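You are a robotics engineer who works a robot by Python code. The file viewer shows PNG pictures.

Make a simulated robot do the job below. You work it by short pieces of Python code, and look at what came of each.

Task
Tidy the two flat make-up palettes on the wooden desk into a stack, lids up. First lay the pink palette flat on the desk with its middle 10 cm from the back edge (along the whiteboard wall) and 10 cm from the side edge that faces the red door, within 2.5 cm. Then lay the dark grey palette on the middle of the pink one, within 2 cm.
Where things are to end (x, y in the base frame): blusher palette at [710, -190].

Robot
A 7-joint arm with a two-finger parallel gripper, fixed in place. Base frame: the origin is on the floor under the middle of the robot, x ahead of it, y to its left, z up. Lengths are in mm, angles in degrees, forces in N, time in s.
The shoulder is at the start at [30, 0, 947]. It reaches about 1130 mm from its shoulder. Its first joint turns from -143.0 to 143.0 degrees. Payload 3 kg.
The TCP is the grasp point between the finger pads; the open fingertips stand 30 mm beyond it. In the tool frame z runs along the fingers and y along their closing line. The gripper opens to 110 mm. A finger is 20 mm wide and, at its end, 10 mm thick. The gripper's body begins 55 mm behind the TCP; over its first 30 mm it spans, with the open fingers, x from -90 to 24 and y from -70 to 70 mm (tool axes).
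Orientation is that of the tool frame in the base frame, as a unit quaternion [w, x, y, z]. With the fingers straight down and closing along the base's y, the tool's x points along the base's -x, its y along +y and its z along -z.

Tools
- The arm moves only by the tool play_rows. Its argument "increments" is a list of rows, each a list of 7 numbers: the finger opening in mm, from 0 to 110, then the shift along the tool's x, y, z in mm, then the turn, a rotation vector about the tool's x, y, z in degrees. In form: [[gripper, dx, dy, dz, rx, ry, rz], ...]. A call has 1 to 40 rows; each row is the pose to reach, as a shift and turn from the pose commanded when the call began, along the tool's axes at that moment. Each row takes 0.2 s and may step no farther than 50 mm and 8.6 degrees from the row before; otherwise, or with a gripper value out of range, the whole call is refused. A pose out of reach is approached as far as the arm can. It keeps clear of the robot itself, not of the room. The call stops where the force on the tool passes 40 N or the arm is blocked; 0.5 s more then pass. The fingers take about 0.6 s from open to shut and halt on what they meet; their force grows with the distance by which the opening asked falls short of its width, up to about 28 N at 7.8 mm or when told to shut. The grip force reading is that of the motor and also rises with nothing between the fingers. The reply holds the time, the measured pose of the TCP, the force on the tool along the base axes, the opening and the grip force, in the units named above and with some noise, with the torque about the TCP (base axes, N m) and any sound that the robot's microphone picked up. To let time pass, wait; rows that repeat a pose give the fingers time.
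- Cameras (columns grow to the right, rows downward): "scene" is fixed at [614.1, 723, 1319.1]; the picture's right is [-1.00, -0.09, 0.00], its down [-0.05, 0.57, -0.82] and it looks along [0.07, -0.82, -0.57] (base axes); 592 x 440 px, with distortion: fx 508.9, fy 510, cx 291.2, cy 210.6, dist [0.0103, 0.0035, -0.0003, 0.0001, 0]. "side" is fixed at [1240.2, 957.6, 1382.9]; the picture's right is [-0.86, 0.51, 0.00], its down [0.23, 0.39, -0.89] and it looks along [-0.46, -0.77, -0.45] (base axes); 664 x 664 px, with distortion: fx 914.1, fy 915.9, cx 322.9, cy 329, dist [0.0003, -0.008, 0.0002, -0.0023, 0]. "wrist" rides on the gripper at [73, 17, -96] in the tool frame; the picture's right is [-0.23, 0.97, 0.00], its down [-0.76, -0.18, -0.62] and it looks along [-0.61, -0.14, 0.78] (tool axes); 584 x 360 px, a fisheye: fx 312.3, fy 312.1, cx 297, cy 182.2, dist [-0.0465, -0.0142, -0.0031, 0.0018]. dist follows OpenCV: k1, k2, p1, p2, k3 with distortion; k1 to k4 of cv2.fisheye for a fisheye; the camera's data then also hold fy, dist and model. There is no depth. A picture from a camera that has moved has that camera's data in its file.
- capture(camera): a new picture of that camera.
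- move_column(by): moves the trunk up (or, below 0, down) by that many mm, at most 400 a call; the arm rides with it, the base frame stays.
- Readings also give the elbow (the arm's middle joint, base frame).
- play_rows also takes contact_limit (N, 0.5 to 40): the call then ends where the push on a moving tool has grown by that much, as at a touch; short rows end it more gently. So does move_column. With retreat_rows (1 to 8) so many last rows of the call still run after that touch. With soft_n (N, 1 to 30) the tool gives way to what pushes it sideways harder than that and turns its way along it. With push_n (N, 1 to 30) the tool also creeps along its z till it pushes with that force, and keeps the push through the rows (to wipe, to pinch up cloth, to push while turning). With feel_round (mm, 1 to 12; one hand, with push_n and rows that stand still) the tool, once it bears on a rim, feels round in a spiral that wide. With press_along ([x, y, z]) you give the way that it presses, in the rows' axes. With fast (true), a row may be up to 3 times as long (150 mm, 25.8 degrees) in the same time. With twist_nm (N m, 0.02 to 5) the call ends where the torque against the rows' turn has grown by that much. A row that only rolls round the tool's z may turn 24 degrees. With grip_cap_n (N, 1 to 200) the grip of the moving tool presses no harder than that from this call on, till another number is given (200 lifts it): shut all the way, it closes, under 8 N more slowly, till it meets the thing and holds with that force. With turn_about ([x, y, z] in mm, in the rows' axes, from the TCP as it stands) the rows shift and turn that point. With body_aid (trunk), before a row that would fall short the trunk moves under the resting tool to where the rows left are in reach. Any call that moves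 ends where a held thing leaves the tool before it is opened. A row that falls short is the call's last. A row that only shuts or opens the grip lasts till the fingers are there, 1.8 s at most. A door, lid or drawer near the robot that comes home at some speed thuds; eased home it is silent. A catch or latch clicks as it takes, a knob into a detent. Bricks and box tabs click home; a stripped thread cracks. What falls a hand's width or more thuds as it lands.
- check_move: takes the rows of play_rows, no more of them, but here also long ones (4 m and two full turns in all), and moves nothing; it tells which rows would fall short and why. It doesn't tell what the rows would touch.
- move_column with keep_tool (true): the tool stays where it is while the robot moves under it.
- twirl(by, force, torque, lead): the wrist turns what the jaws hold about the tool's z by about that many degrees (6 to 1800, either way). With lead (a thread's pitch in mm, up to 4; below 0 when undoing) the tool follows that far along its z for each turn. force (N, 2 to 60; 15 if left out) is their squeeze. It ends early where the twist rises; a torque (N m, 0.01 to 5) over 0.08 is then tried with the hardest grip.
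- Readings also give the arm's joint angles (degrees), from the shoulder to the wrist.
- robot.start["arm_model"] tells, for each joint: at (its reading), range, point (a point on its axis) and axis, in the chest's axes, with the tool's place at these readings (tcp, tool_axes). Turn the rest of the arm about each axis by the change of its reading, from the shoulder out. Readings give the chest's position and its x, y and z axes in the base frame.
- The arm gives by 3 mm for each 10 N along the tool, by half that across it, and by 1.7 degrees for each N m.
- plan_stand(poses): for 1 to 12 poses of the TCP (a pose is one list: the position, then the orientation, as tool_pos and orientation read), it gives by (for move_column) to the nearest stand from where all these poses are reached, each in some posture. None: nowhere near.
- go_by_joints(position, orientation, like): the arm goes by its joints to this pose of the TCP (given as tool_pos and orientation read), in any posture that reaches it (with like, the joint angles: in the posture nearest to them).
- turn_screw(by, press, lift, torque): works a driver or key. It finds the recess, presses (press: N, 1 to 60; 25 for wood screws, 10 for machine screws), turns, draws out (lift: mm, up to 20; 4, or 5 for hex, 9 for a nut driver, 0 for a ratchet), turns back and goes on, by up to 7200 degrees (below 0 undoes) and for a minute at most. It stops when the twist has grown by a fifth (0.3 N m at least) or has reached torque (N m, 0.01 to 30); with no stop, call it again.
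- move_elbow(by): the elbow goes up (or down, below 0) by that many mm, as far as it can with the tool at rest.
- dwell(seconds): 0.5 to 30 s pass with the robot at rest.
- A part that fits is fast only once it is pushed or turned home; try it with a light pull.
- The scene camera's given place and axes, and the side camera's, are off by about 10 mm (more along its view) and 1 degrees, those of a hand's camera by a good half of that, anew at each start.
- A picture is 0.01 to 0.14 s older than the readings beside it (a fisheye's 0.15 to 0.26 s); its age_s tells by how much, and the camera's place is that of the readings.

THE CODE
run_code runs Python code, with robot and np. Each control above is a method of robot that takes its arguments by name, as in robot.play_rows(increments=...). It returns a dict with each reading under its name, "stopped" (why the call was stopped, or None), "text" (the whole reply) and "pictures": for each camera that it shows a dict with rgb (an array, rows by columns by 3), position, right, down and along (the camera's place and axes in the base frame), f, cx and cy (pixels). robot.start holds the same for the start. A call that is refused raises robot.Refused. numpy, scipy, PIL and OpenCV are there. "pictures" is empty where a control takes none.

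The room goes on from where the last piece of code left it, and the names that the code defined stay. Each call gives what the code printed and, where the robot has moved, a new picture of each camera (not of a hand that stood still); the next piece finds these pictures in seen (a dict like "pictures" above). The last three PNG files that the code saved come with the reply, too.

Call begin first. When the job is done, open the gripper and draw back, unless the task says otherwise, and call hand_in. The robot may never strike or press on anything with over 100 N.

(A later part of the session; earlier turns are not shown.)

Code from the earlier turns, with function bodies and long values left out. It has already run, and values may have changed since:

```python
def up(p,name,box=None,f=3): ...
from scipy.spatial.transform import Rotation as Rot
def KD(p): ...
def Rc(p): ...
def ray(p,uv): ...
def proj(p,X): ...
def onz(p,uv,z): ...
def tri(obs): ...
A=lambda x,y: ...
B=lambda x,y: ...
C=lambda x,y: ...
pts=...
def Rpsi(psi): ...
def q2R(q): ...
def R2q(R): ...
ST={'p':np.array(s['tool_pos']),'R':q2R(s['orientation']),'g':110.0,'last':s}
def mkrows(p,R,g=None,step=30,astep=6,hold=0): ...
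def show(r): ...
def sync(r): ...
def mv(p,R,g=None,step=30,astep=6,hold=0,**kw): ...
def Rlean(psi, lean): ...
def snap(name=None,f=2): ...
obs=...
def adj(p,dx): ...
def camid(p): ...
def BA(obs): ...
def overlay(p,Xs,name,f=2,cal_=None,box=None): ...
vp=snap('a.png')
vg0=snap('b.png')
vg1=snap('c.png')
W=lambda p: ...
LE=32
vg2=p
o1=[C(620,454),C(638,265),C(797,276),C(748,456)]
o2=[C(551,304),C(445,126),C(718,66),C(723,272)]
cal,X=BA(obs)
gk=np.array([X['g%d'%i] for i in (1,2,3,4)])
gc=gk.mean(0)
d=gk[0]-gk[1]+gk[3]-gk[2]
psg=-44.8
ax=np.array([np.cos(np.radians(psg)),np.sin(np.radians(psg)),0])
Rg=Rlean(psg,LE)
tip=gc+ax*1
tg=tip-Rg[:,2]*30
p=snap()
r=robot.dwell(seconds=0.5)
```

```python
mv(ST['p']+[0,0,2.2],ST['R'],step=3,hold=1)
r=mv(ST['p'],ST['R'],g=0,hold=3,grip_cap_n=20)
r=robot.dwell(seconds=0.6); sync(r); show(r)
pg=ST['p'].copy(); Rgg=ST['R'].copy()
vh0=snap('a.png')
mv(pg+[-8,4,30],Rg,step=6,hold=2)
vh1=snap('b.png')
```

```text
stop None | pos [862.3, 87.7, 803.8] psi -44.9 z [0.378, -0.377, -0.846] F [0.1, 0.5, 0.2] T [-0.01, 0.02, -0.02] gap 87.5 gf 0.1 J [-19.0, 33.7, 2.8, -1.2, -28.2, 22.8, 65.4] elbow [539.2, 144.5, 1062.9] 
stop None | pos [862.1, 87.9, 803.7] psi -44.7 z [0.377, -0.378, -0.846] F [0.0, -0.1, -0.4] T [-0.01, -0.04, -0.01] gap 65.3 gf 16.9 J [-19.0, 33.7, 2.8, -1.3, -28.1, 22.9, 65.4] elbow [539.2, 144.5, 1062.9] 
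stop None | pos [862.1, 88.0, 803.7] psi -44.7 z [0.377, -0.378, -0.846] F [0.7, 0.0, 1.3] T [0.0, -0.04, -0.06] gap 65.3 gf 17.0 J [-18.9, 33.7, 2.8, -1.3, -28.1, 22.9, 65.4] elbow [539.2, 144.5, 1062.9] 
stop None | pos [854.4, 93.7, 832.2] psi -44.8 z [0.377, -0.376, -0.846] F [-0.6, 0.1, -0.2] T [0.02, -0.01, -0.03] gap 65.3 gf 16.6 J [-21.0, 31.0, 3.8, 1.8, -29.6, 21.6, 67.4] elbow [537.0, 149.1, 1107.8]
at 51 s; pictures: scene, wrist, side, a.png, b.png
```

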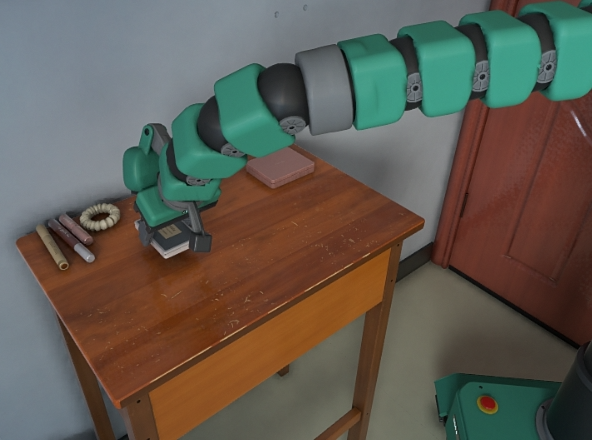

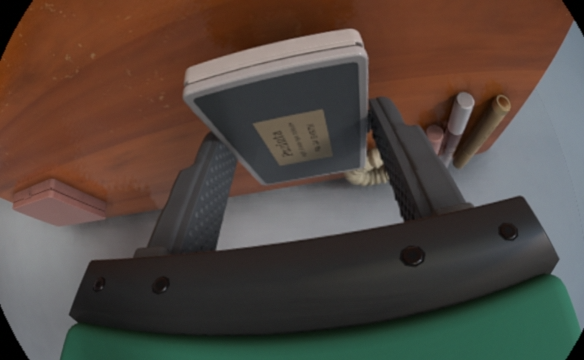

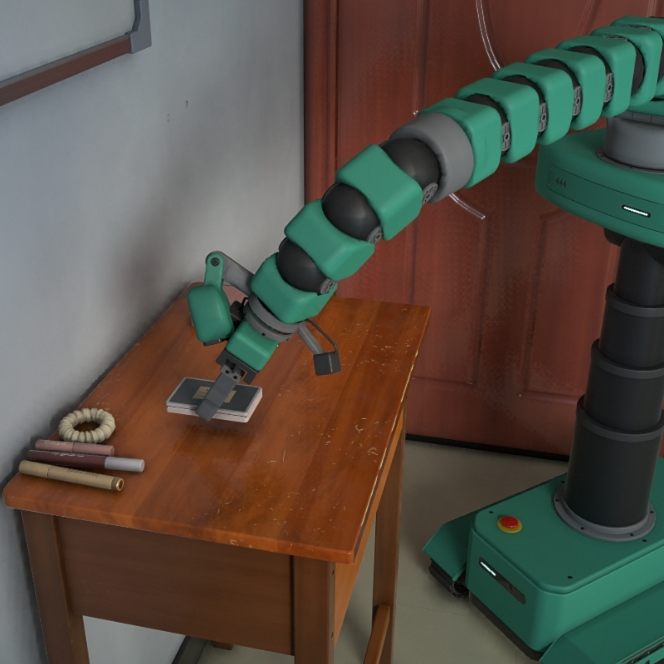

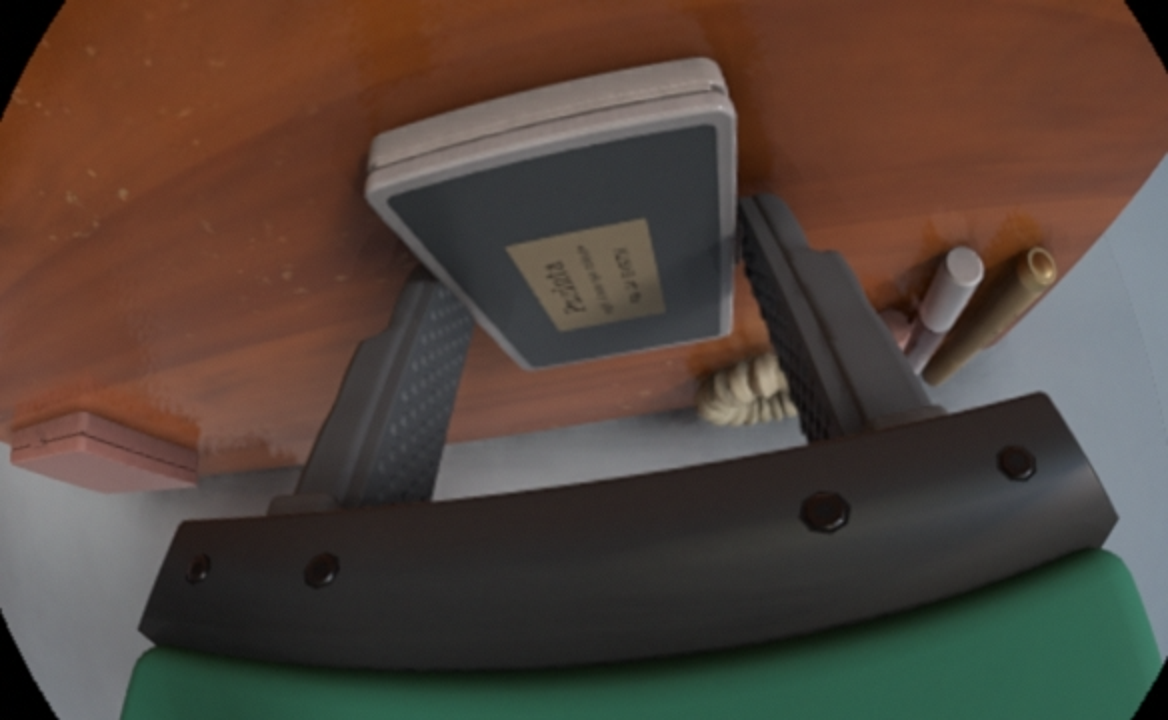

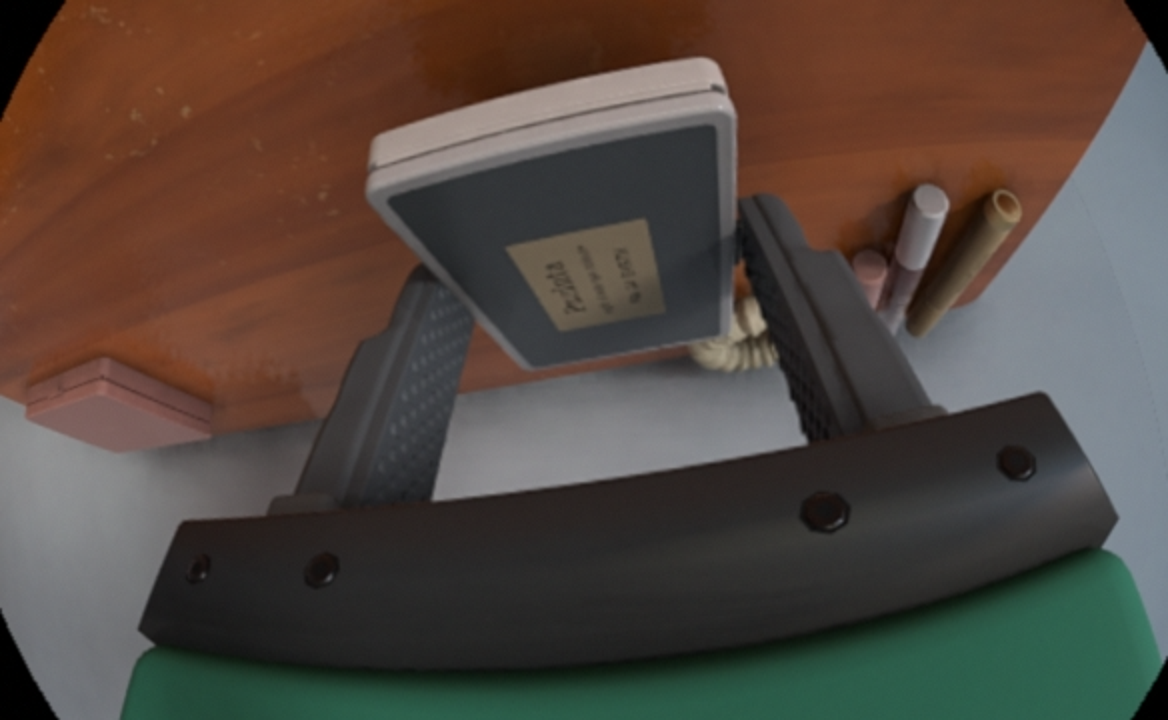

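```python
gk0=onz(W(vh0),[C(527,371),C(361,184),C(735,98),C(732,334)],782); print(gk0,gk0.mean(0))
gc0=gk0.mean(0)
off=gc0-pg; print(off)
Rz90=Rot.from_euler('z',89.8,degrees=True).as_matrix()
Rp=Rz90@Rg
offp=Rz90@off
tp=np.array([709.1-offp[0],-192.5-offp[1],pg[2]+21]); print(tp)
w1=np.array([760,10,870]); R1=Rot.from_euler('z',45,degrees=True).as_matrix()@Rg
print(robot.check_move(increments=mkrows(w1,R1,step=12,astep=4))['text'])
mv(w1,R1,step=12,astep=4,hold=1)
w2=tp+np.array([-35,35,40])
print(robot.check_move(increments=mkrows(w2,Rp,step=12,astep=4))['text'])
mv(w2,Rp,step=12,astep=3,hold=2)
p=snap('a.png')
```

```text
[[882.5  22.  782. ]
 [811.2  93.3 782. ]
 [854.5 137.2 782. ]
 [925.5  67.2 782. ]] [868.4  79.9 782. ]
[  6.3  -8.1 -21.7]
[ 701.  -198.8  824.7]
every row is in reach
stop None | pos [760.8, 7.8, 870.2] psi -0.2 z [0.529, 0.005, -0.849] F [-0.5, -0.8, -1.5] T [0.01, 0.01, -0.01] gap 65.4 gf 16.8 J [-14.9, 19.0, 14.1, 19.8, -40.5, 3.9, 24.4] elbow [476.2, -12.5, 1251.2] 
every row is in reach
stop None | pos [666.0, -164.3, 864.8] psi 45.1 z [0.376, 0.37, -0.85] F [0.1, 0.4, -0.3] T [0.0, 0.0, 0.01] gap 65.4 gf 17.3 J [-10.7, 18.7, 31.7, 15.1, 2.8, 15.9, -94.8] elbow [404.5, -199.5, 1224.7]
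at 58 s; pictures: scene, wrist, side, a.png
```

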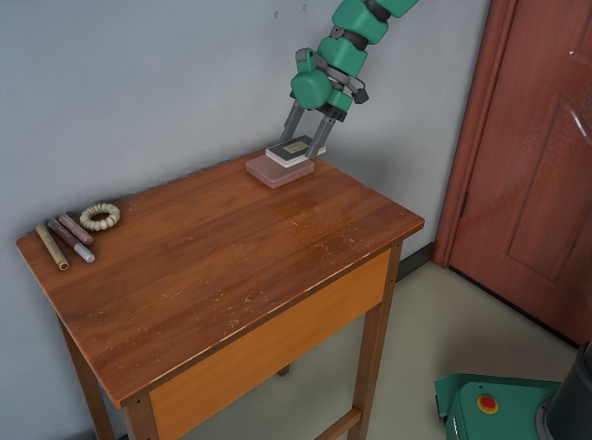

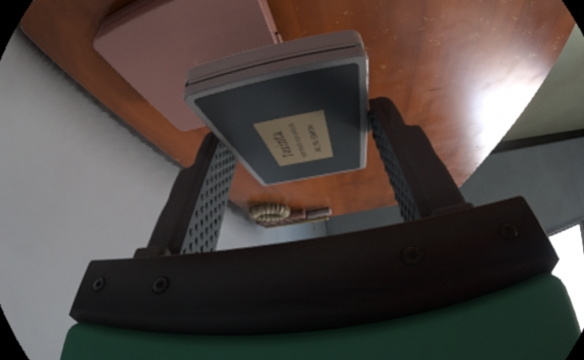

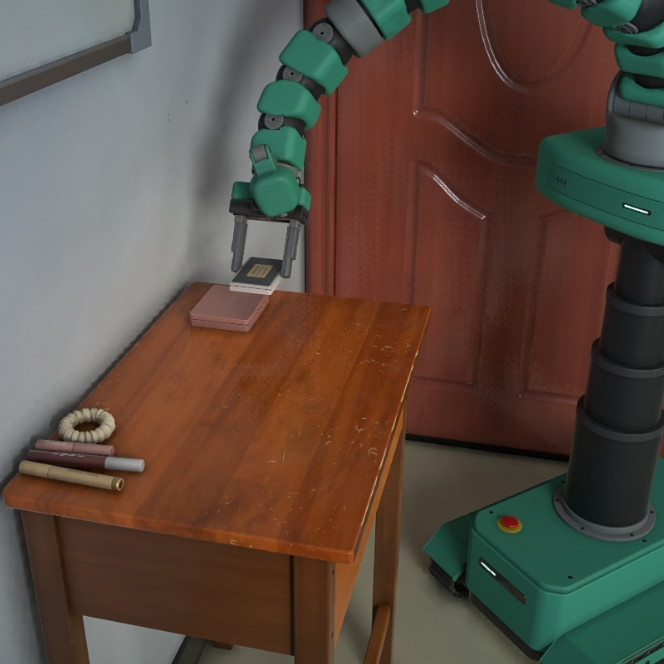

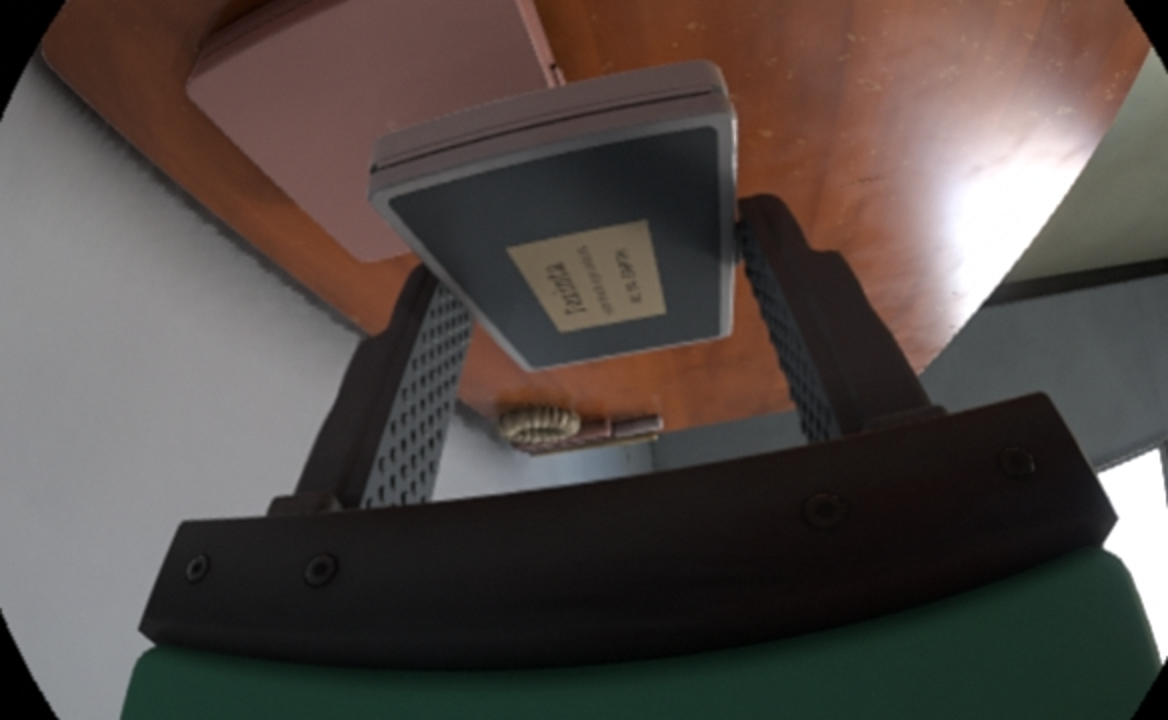

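```python
tp=np.array([699.8,-201.3,pg[2]+21])
print(robot.check_move(increments=mkrows(tp,Rp,step=8,astep=4))['text'])
mv(tp+[0,0,14],Rp,step=6,hold=2,contact_limit=5)
p=snap('a.png')
r1=robot.capture(camera='side')['pictures']['side']; up(r1,'b.png',(150,220,330,360),6)
r2=robot.capture(camera='scene')['pictures']['scene']; up(r2,'c.png',(210,100,360,210),7)
```

```text
every row is in reach
stop None | pos [700.9, -199.2, 838.1] psi 45.1 z [0.373, 0.376, -0.849] F [0.1, -0.9, -0.9] T [0.0, 0.04, 0.0] gap 65.4 gf 17.4 J [-9.6, 23.7, 28.3, 10.7, 18.8, 19.9, -100.3] elbow [441.8, -193.9, 1182.8]
at 61 s; pictures: scene, wrist, side, a.png, b.png, c.png
```

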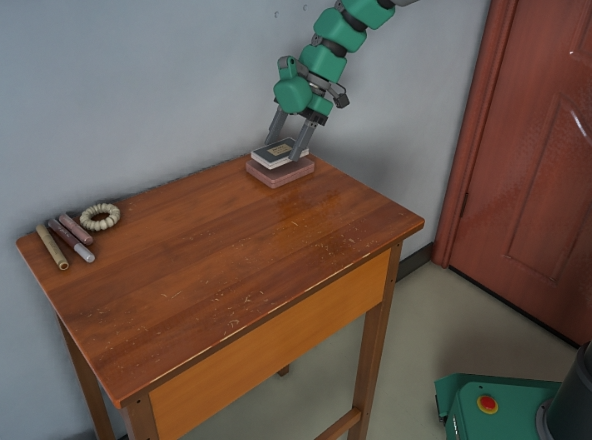

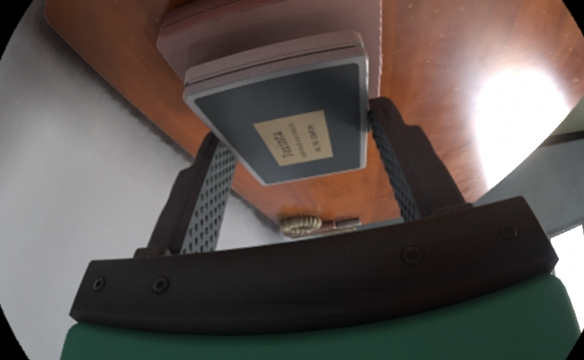

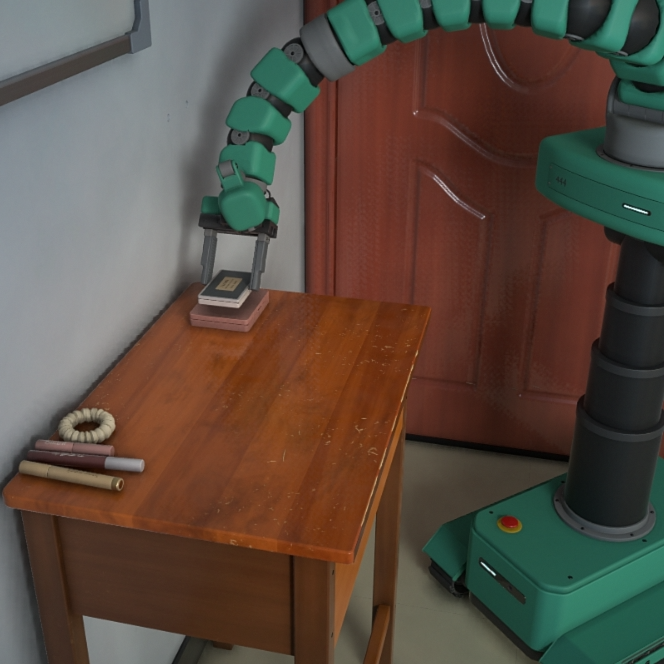

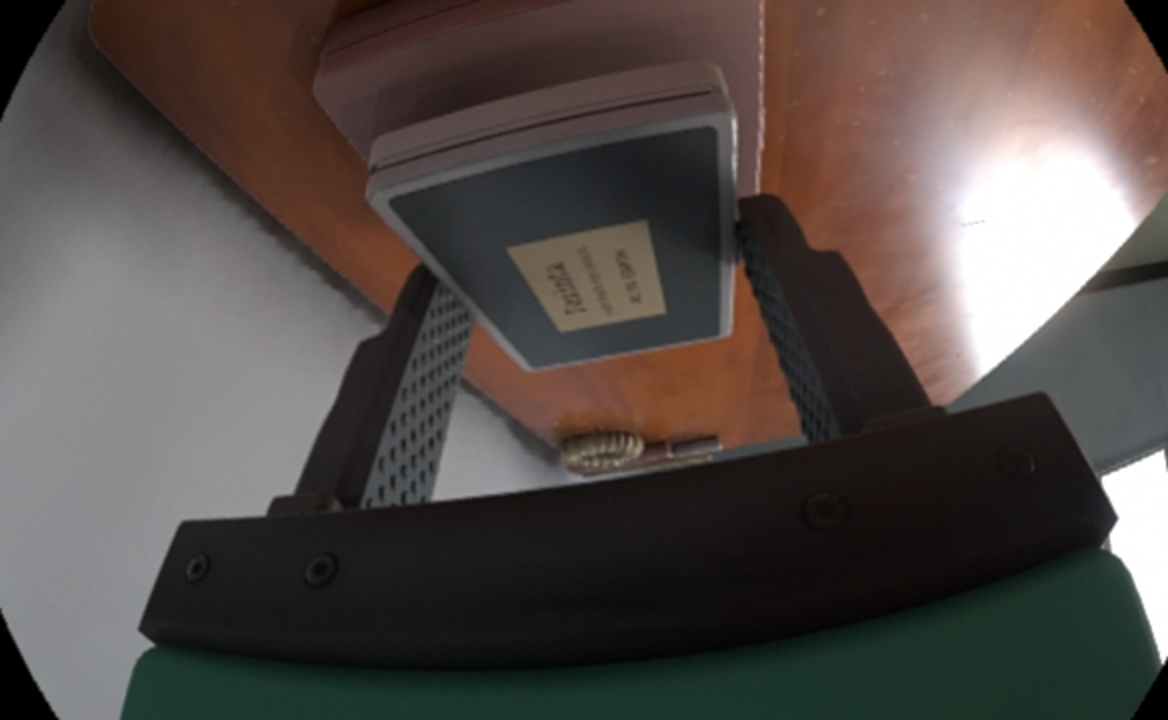

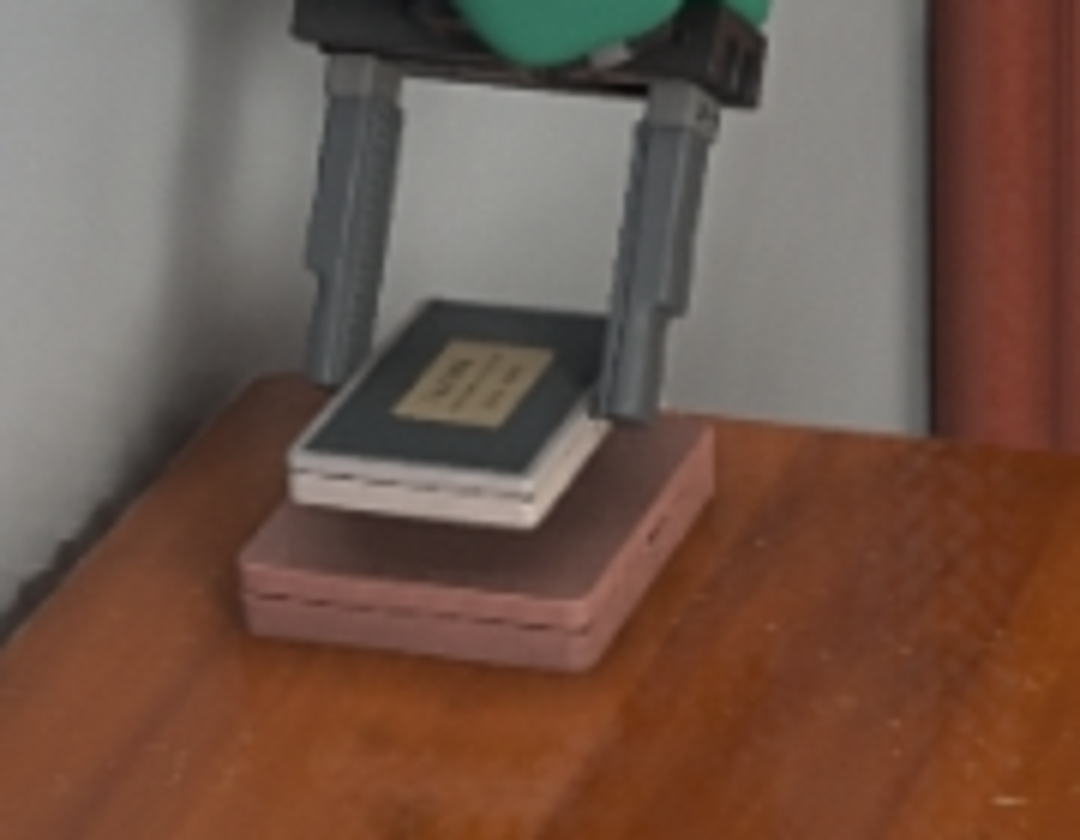

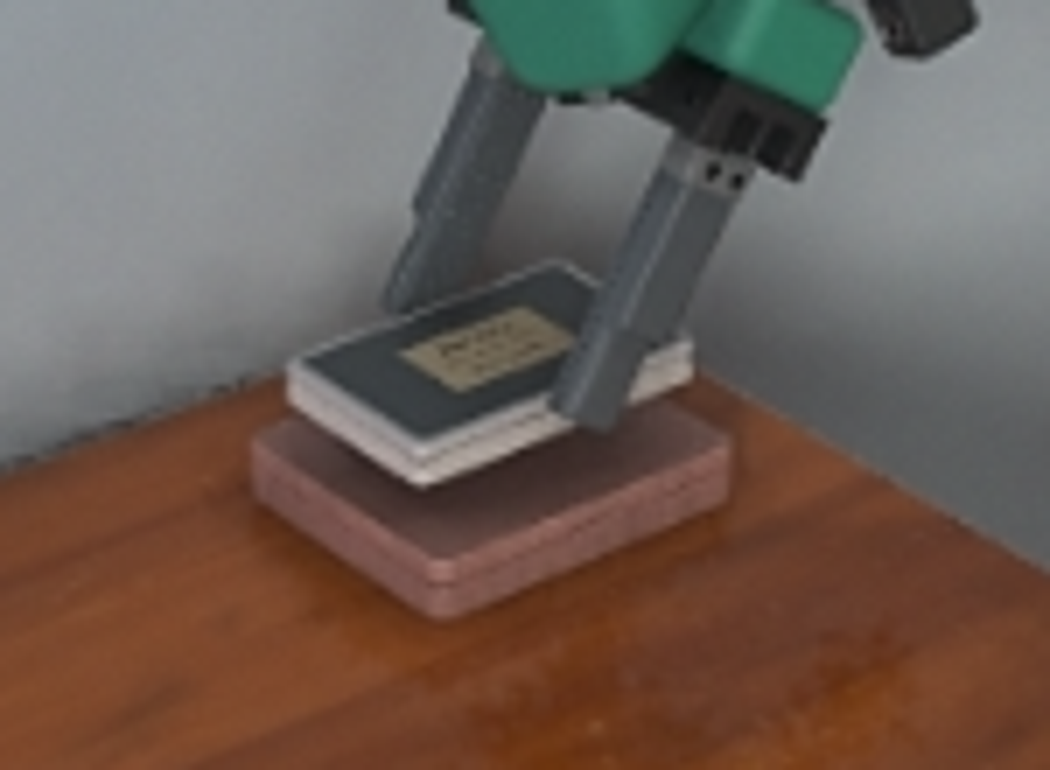

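```python
r=mv([700.2,-200.5,tp[2]-8],Rp,step=1.5,contact_limit=2.5)
r=robot.dwell(seconds=0.6); sync(r); show(r)
r1=robot.capture(camera='side')['pictures']['side']; up(r1,'b.png',(150,220,330,360),6)
r2=robot.capture(camera='scene')['pictures']['scene']; up(r2,'c.png',(210,100,360,210),7)
```

```text
stop stopped in row 14: the force on the tool changed by as much as was asked; the commanded pose now lies on the row's line, as far along as the tool got | pos [698.7, -201.3, 821.7] psi 45.0 z [0.375, 0.376, -0.848] F [-0.4, -1.1, 1.0] T [0.08, -0.01, -0.02] gap 65.4 gf 16.7 J [-9.5, 24.5, 28.3, 10.6, 21.3, 19.8, -102.2] elbow [448.9, -195.2, 1174.4] 
stop None | pos [699.0, -201.2, 821.4] psi 45.0 z [0.376, 0.379, -0.846] F [-0.7, 0.3, 1.2] T [0.12, -0.12, 0.03] gap 65.4 gf 17.2 J [-9.5, 24.5, 28.3, 10.5, 21.6, 19.9, -102.4] elbow [450.6, -191.8, 1171.1]
at 65 s; pictures: scene, wrist, side, b.png, c.png
```

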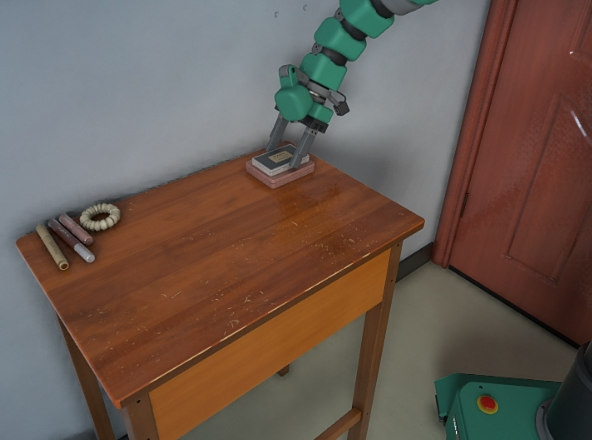

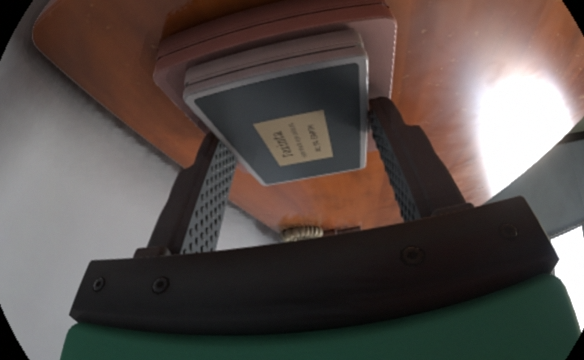

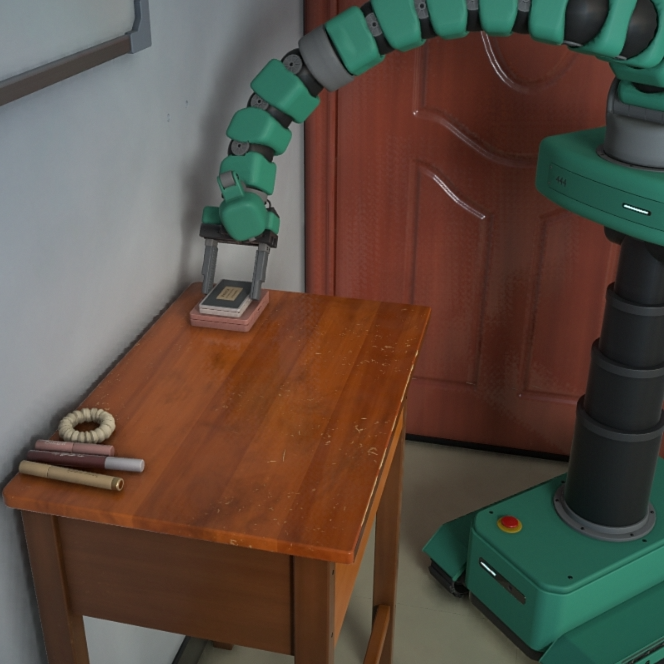

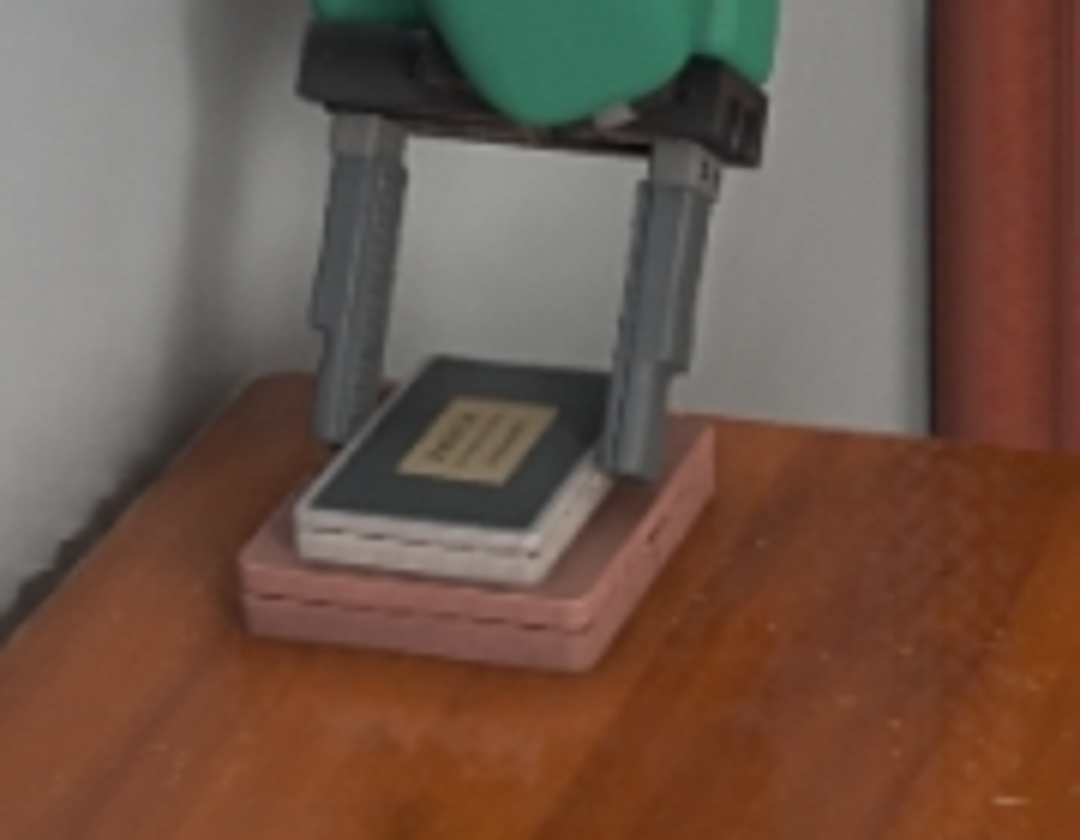

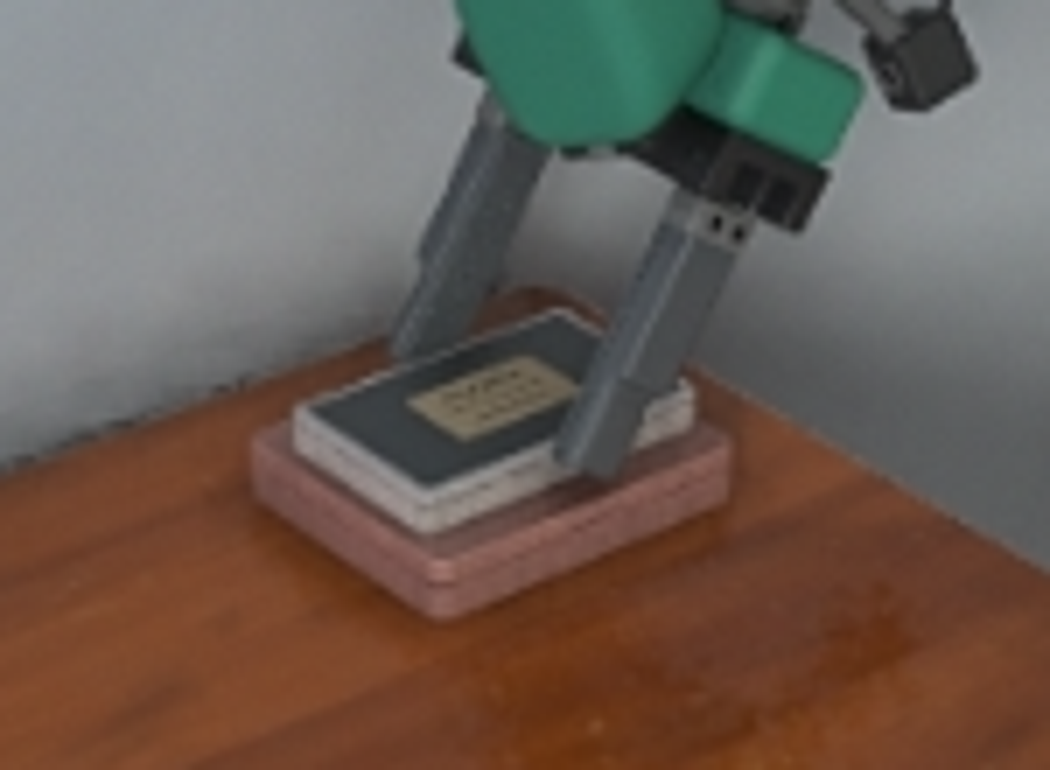

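```python
mv(ST['p']+[0,0,0.7],ST['R'],g=86,hold=2)
mv(ST['p']+[0,0,45],ST['R'],step=6,hold=1)
mv([675,-200,915],45,g=110,step=10,astep=3,hold=2)
vf=snap('a.png')
mv([640,-160,925],0,step=15,astep=5,hold=2)
vf2=snap('b.png')
```

```text
stop None | pos [699.4, -201.7, 821.8] psi 44.9 z [0.377, 0.376, -0.846] F [-0.7, 0.7, 0.2] T [0.0, 0.0, 0.01] gap 86.7 gf 0.1 J [-9.5, 24.6, 28.2, 10.5, 21.7, 19.9, -102.3] elbow [450.6, -191.8, 1171.1] 
stop None | pos [698.5, -201.7, 866.9] psi 44.9 z [0.377, 0.376, -0.846] F [-0.4, -0.4, -0.3] T [0.0, 0.04, 0.0] gap 86.7 gf 0.0 J [-8.8, 22.3, 28.1, 11.0, 15.2, 20.1, -97.9] elbow [436.6, -198.0, 1206.5] 
stop None | pos [675.5, -199.7, 915.3] psi 45.0 z [-0.002, 0.004, -1.0] F [0.7, 0.0, 0.3] T [0.01, 0.01, 0.0] gap 109.4 gf 0.1 J [-8.8, 21.0, 19.1, 10.1, -16.9, 24.1, -66.0] elbow [477.4, -124.4, 1267.9] 
stop None | pos [639.7, -159.3, 923.8] psi 0.2 z [0.0, -0.004, -1.0] F [-0.5, 0.4, 0.2] T [0.01, 0.0, -0.02] gap 109.4 gf 0.0 J [-18.6, 17.4, 26.0, 13.0, -31.9, 22.3, -13.2] elbow [443.4, -111.5, 1288.2]
at 75 s; pictures: scene, wrist, side, a.png, b.png
```

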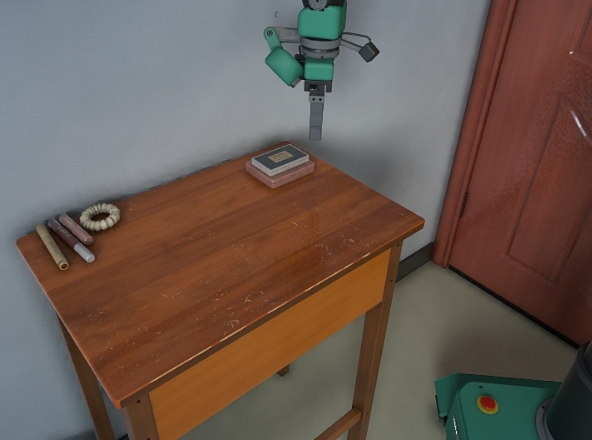

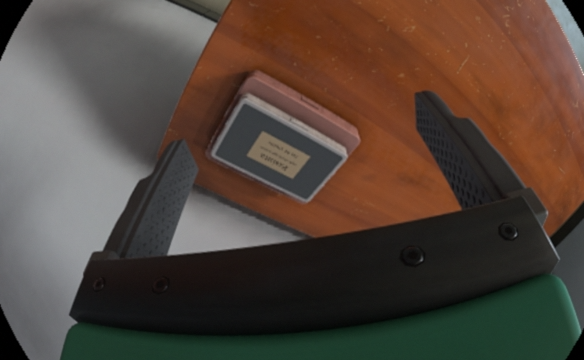

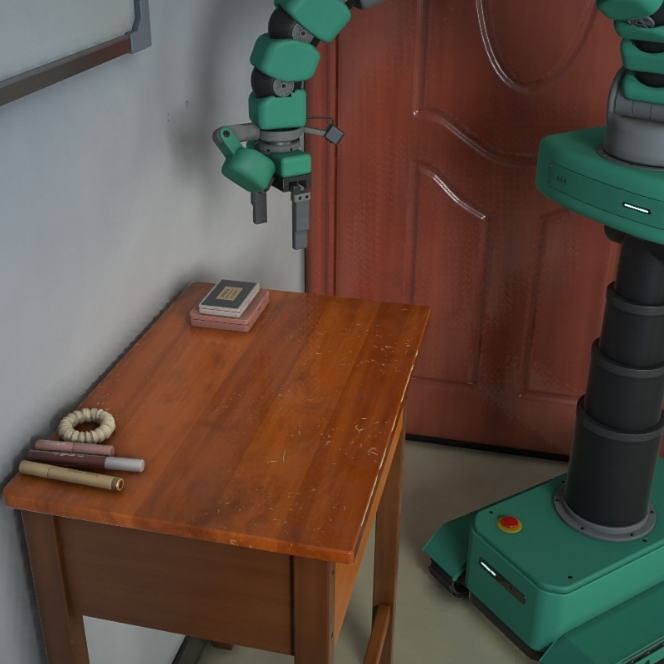

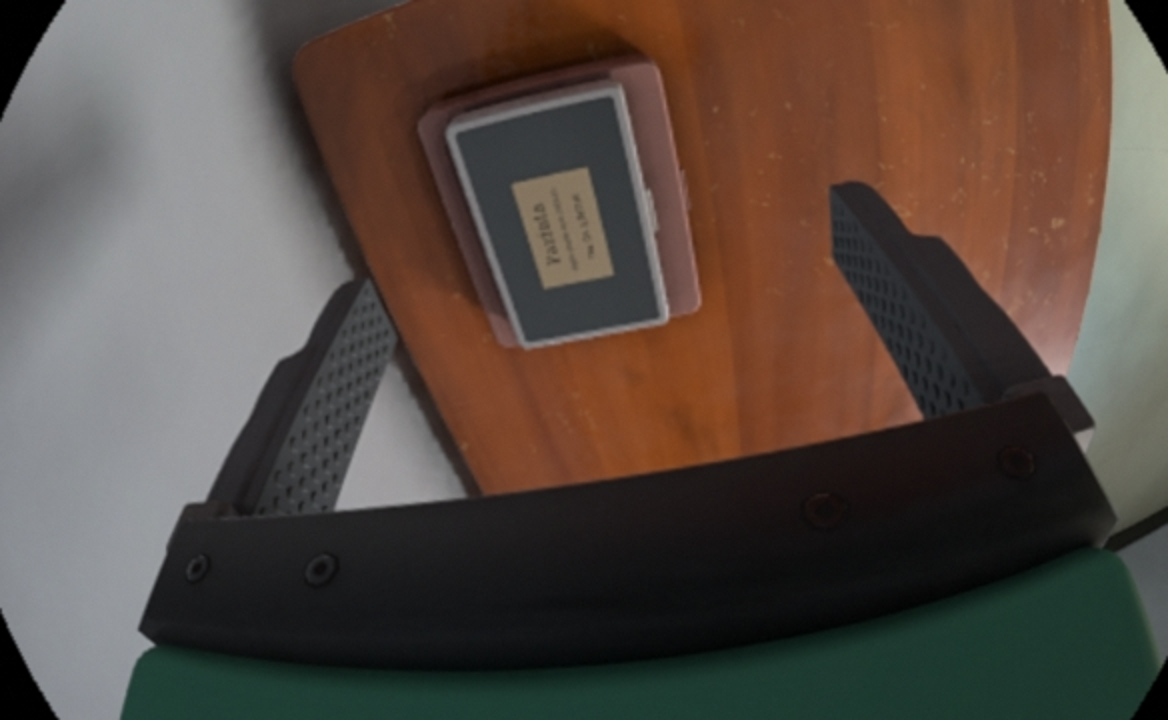

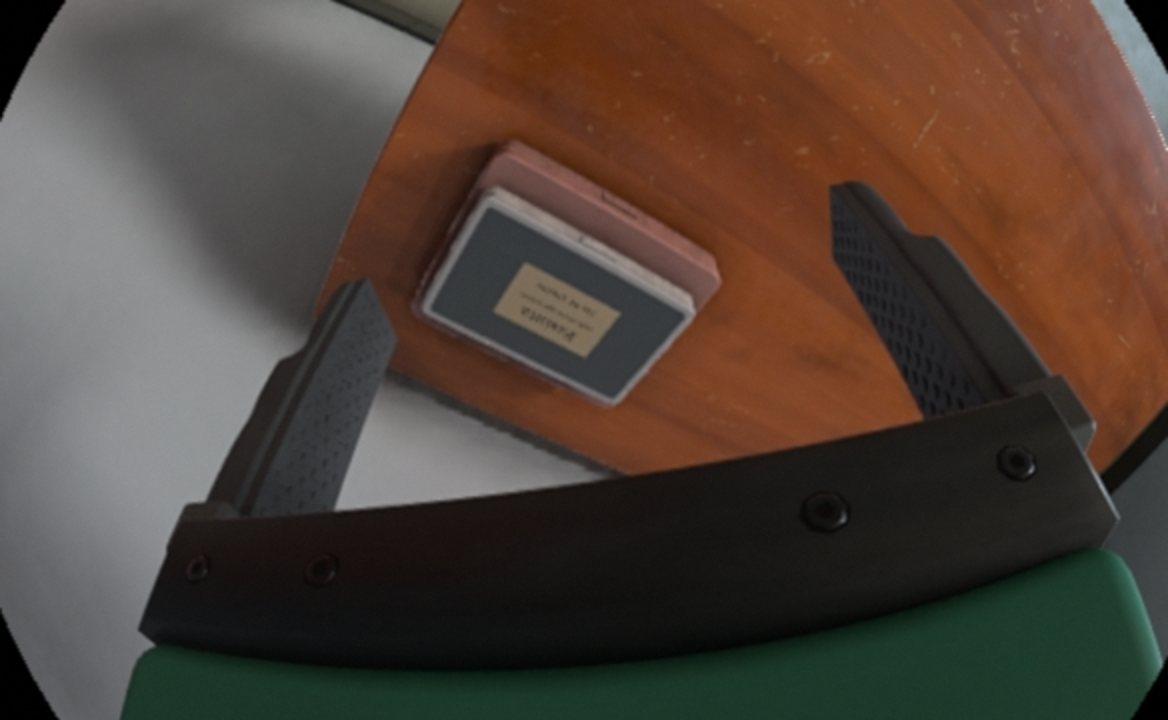

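```python
pf=onz(W(vf),[C(416,123),C(657,60),C(702,310),C(500,349)],789).mean(0)
gf=np.array([tri([(W(vf),a),(W(vf2),b)])[0] for a,b in zip([C(444,126),C(621,85),C(669,321),C(523,350)],[C(418,311),C(489,197),C(696,315),C(613,407)])])
print('pink',pf,'grey',gf.mean(0),gf[:,2],'offset',np.linalg.norm((gf.mean(0)-pf)[:2]))
e=onz(W(vf),[C(305,115),C(482,493),C(320,36),C(410,2)],768.5)
def dl(a,b,p):
    u=(b-a)[:2]/np.linalg.norm((b-a)[:2]); w=(p-a)[:2]; return abs(u[0]*w[1]-u[1]*w[0])
print('to back edge',dl(e[0],e[1],pf),'to side edge',dl(e[2],e[3],pf))
mv([560,-40,1020],0,step=25,hold=2)
r=robot.dwell(seconds=2)
```

```text
pink [ 710.8 -192.6  789. ] grey [ 709.9 -193.9  801.6] [801.6 800.1 801.5 803.1] offset 1.5637130060554525
to back edge 100.79081888607685 to side edge 101.24249304223265
stop None | pos [559.2, -41.8, 1020.2] psi -0.1 z [-0.0, -0.004, -1.0] F [-0.6, -0.2, 1.1] T [-0.01, -0.01, 0.0] gap 109.4 gf 0.1 J [-14.8, 9.4, 20.2, 21.8, -39.7, 21.3, 13.1] elbow [366.2, -82.0, 1397.6]
at 79 s; pictures: scene, wrist, side
```

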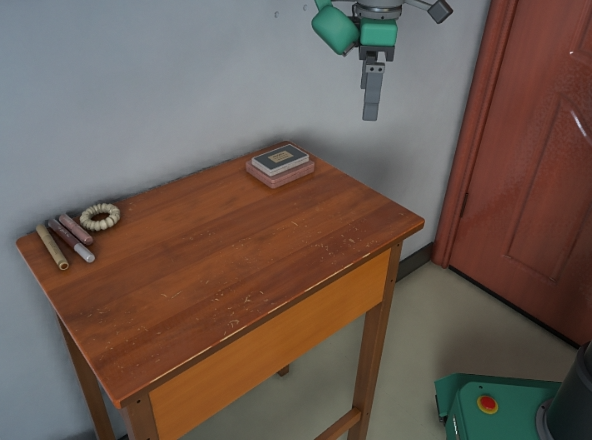

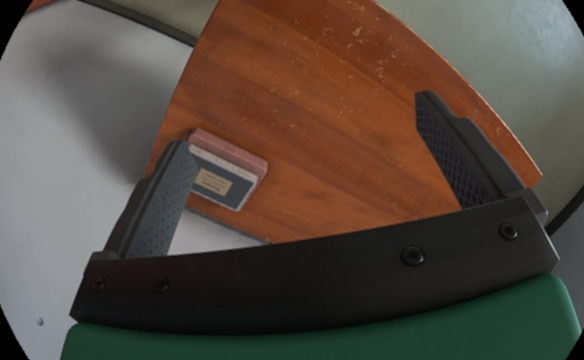

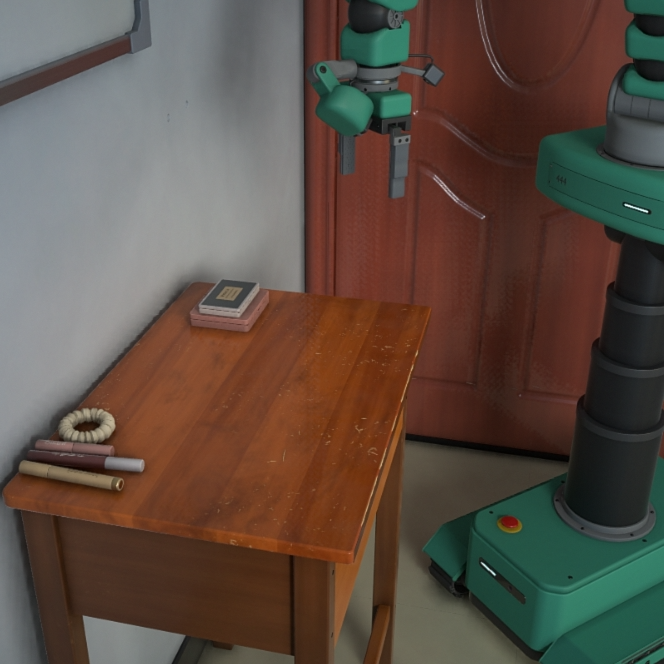

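Request:
hand_in()

```text
Handed in.
```

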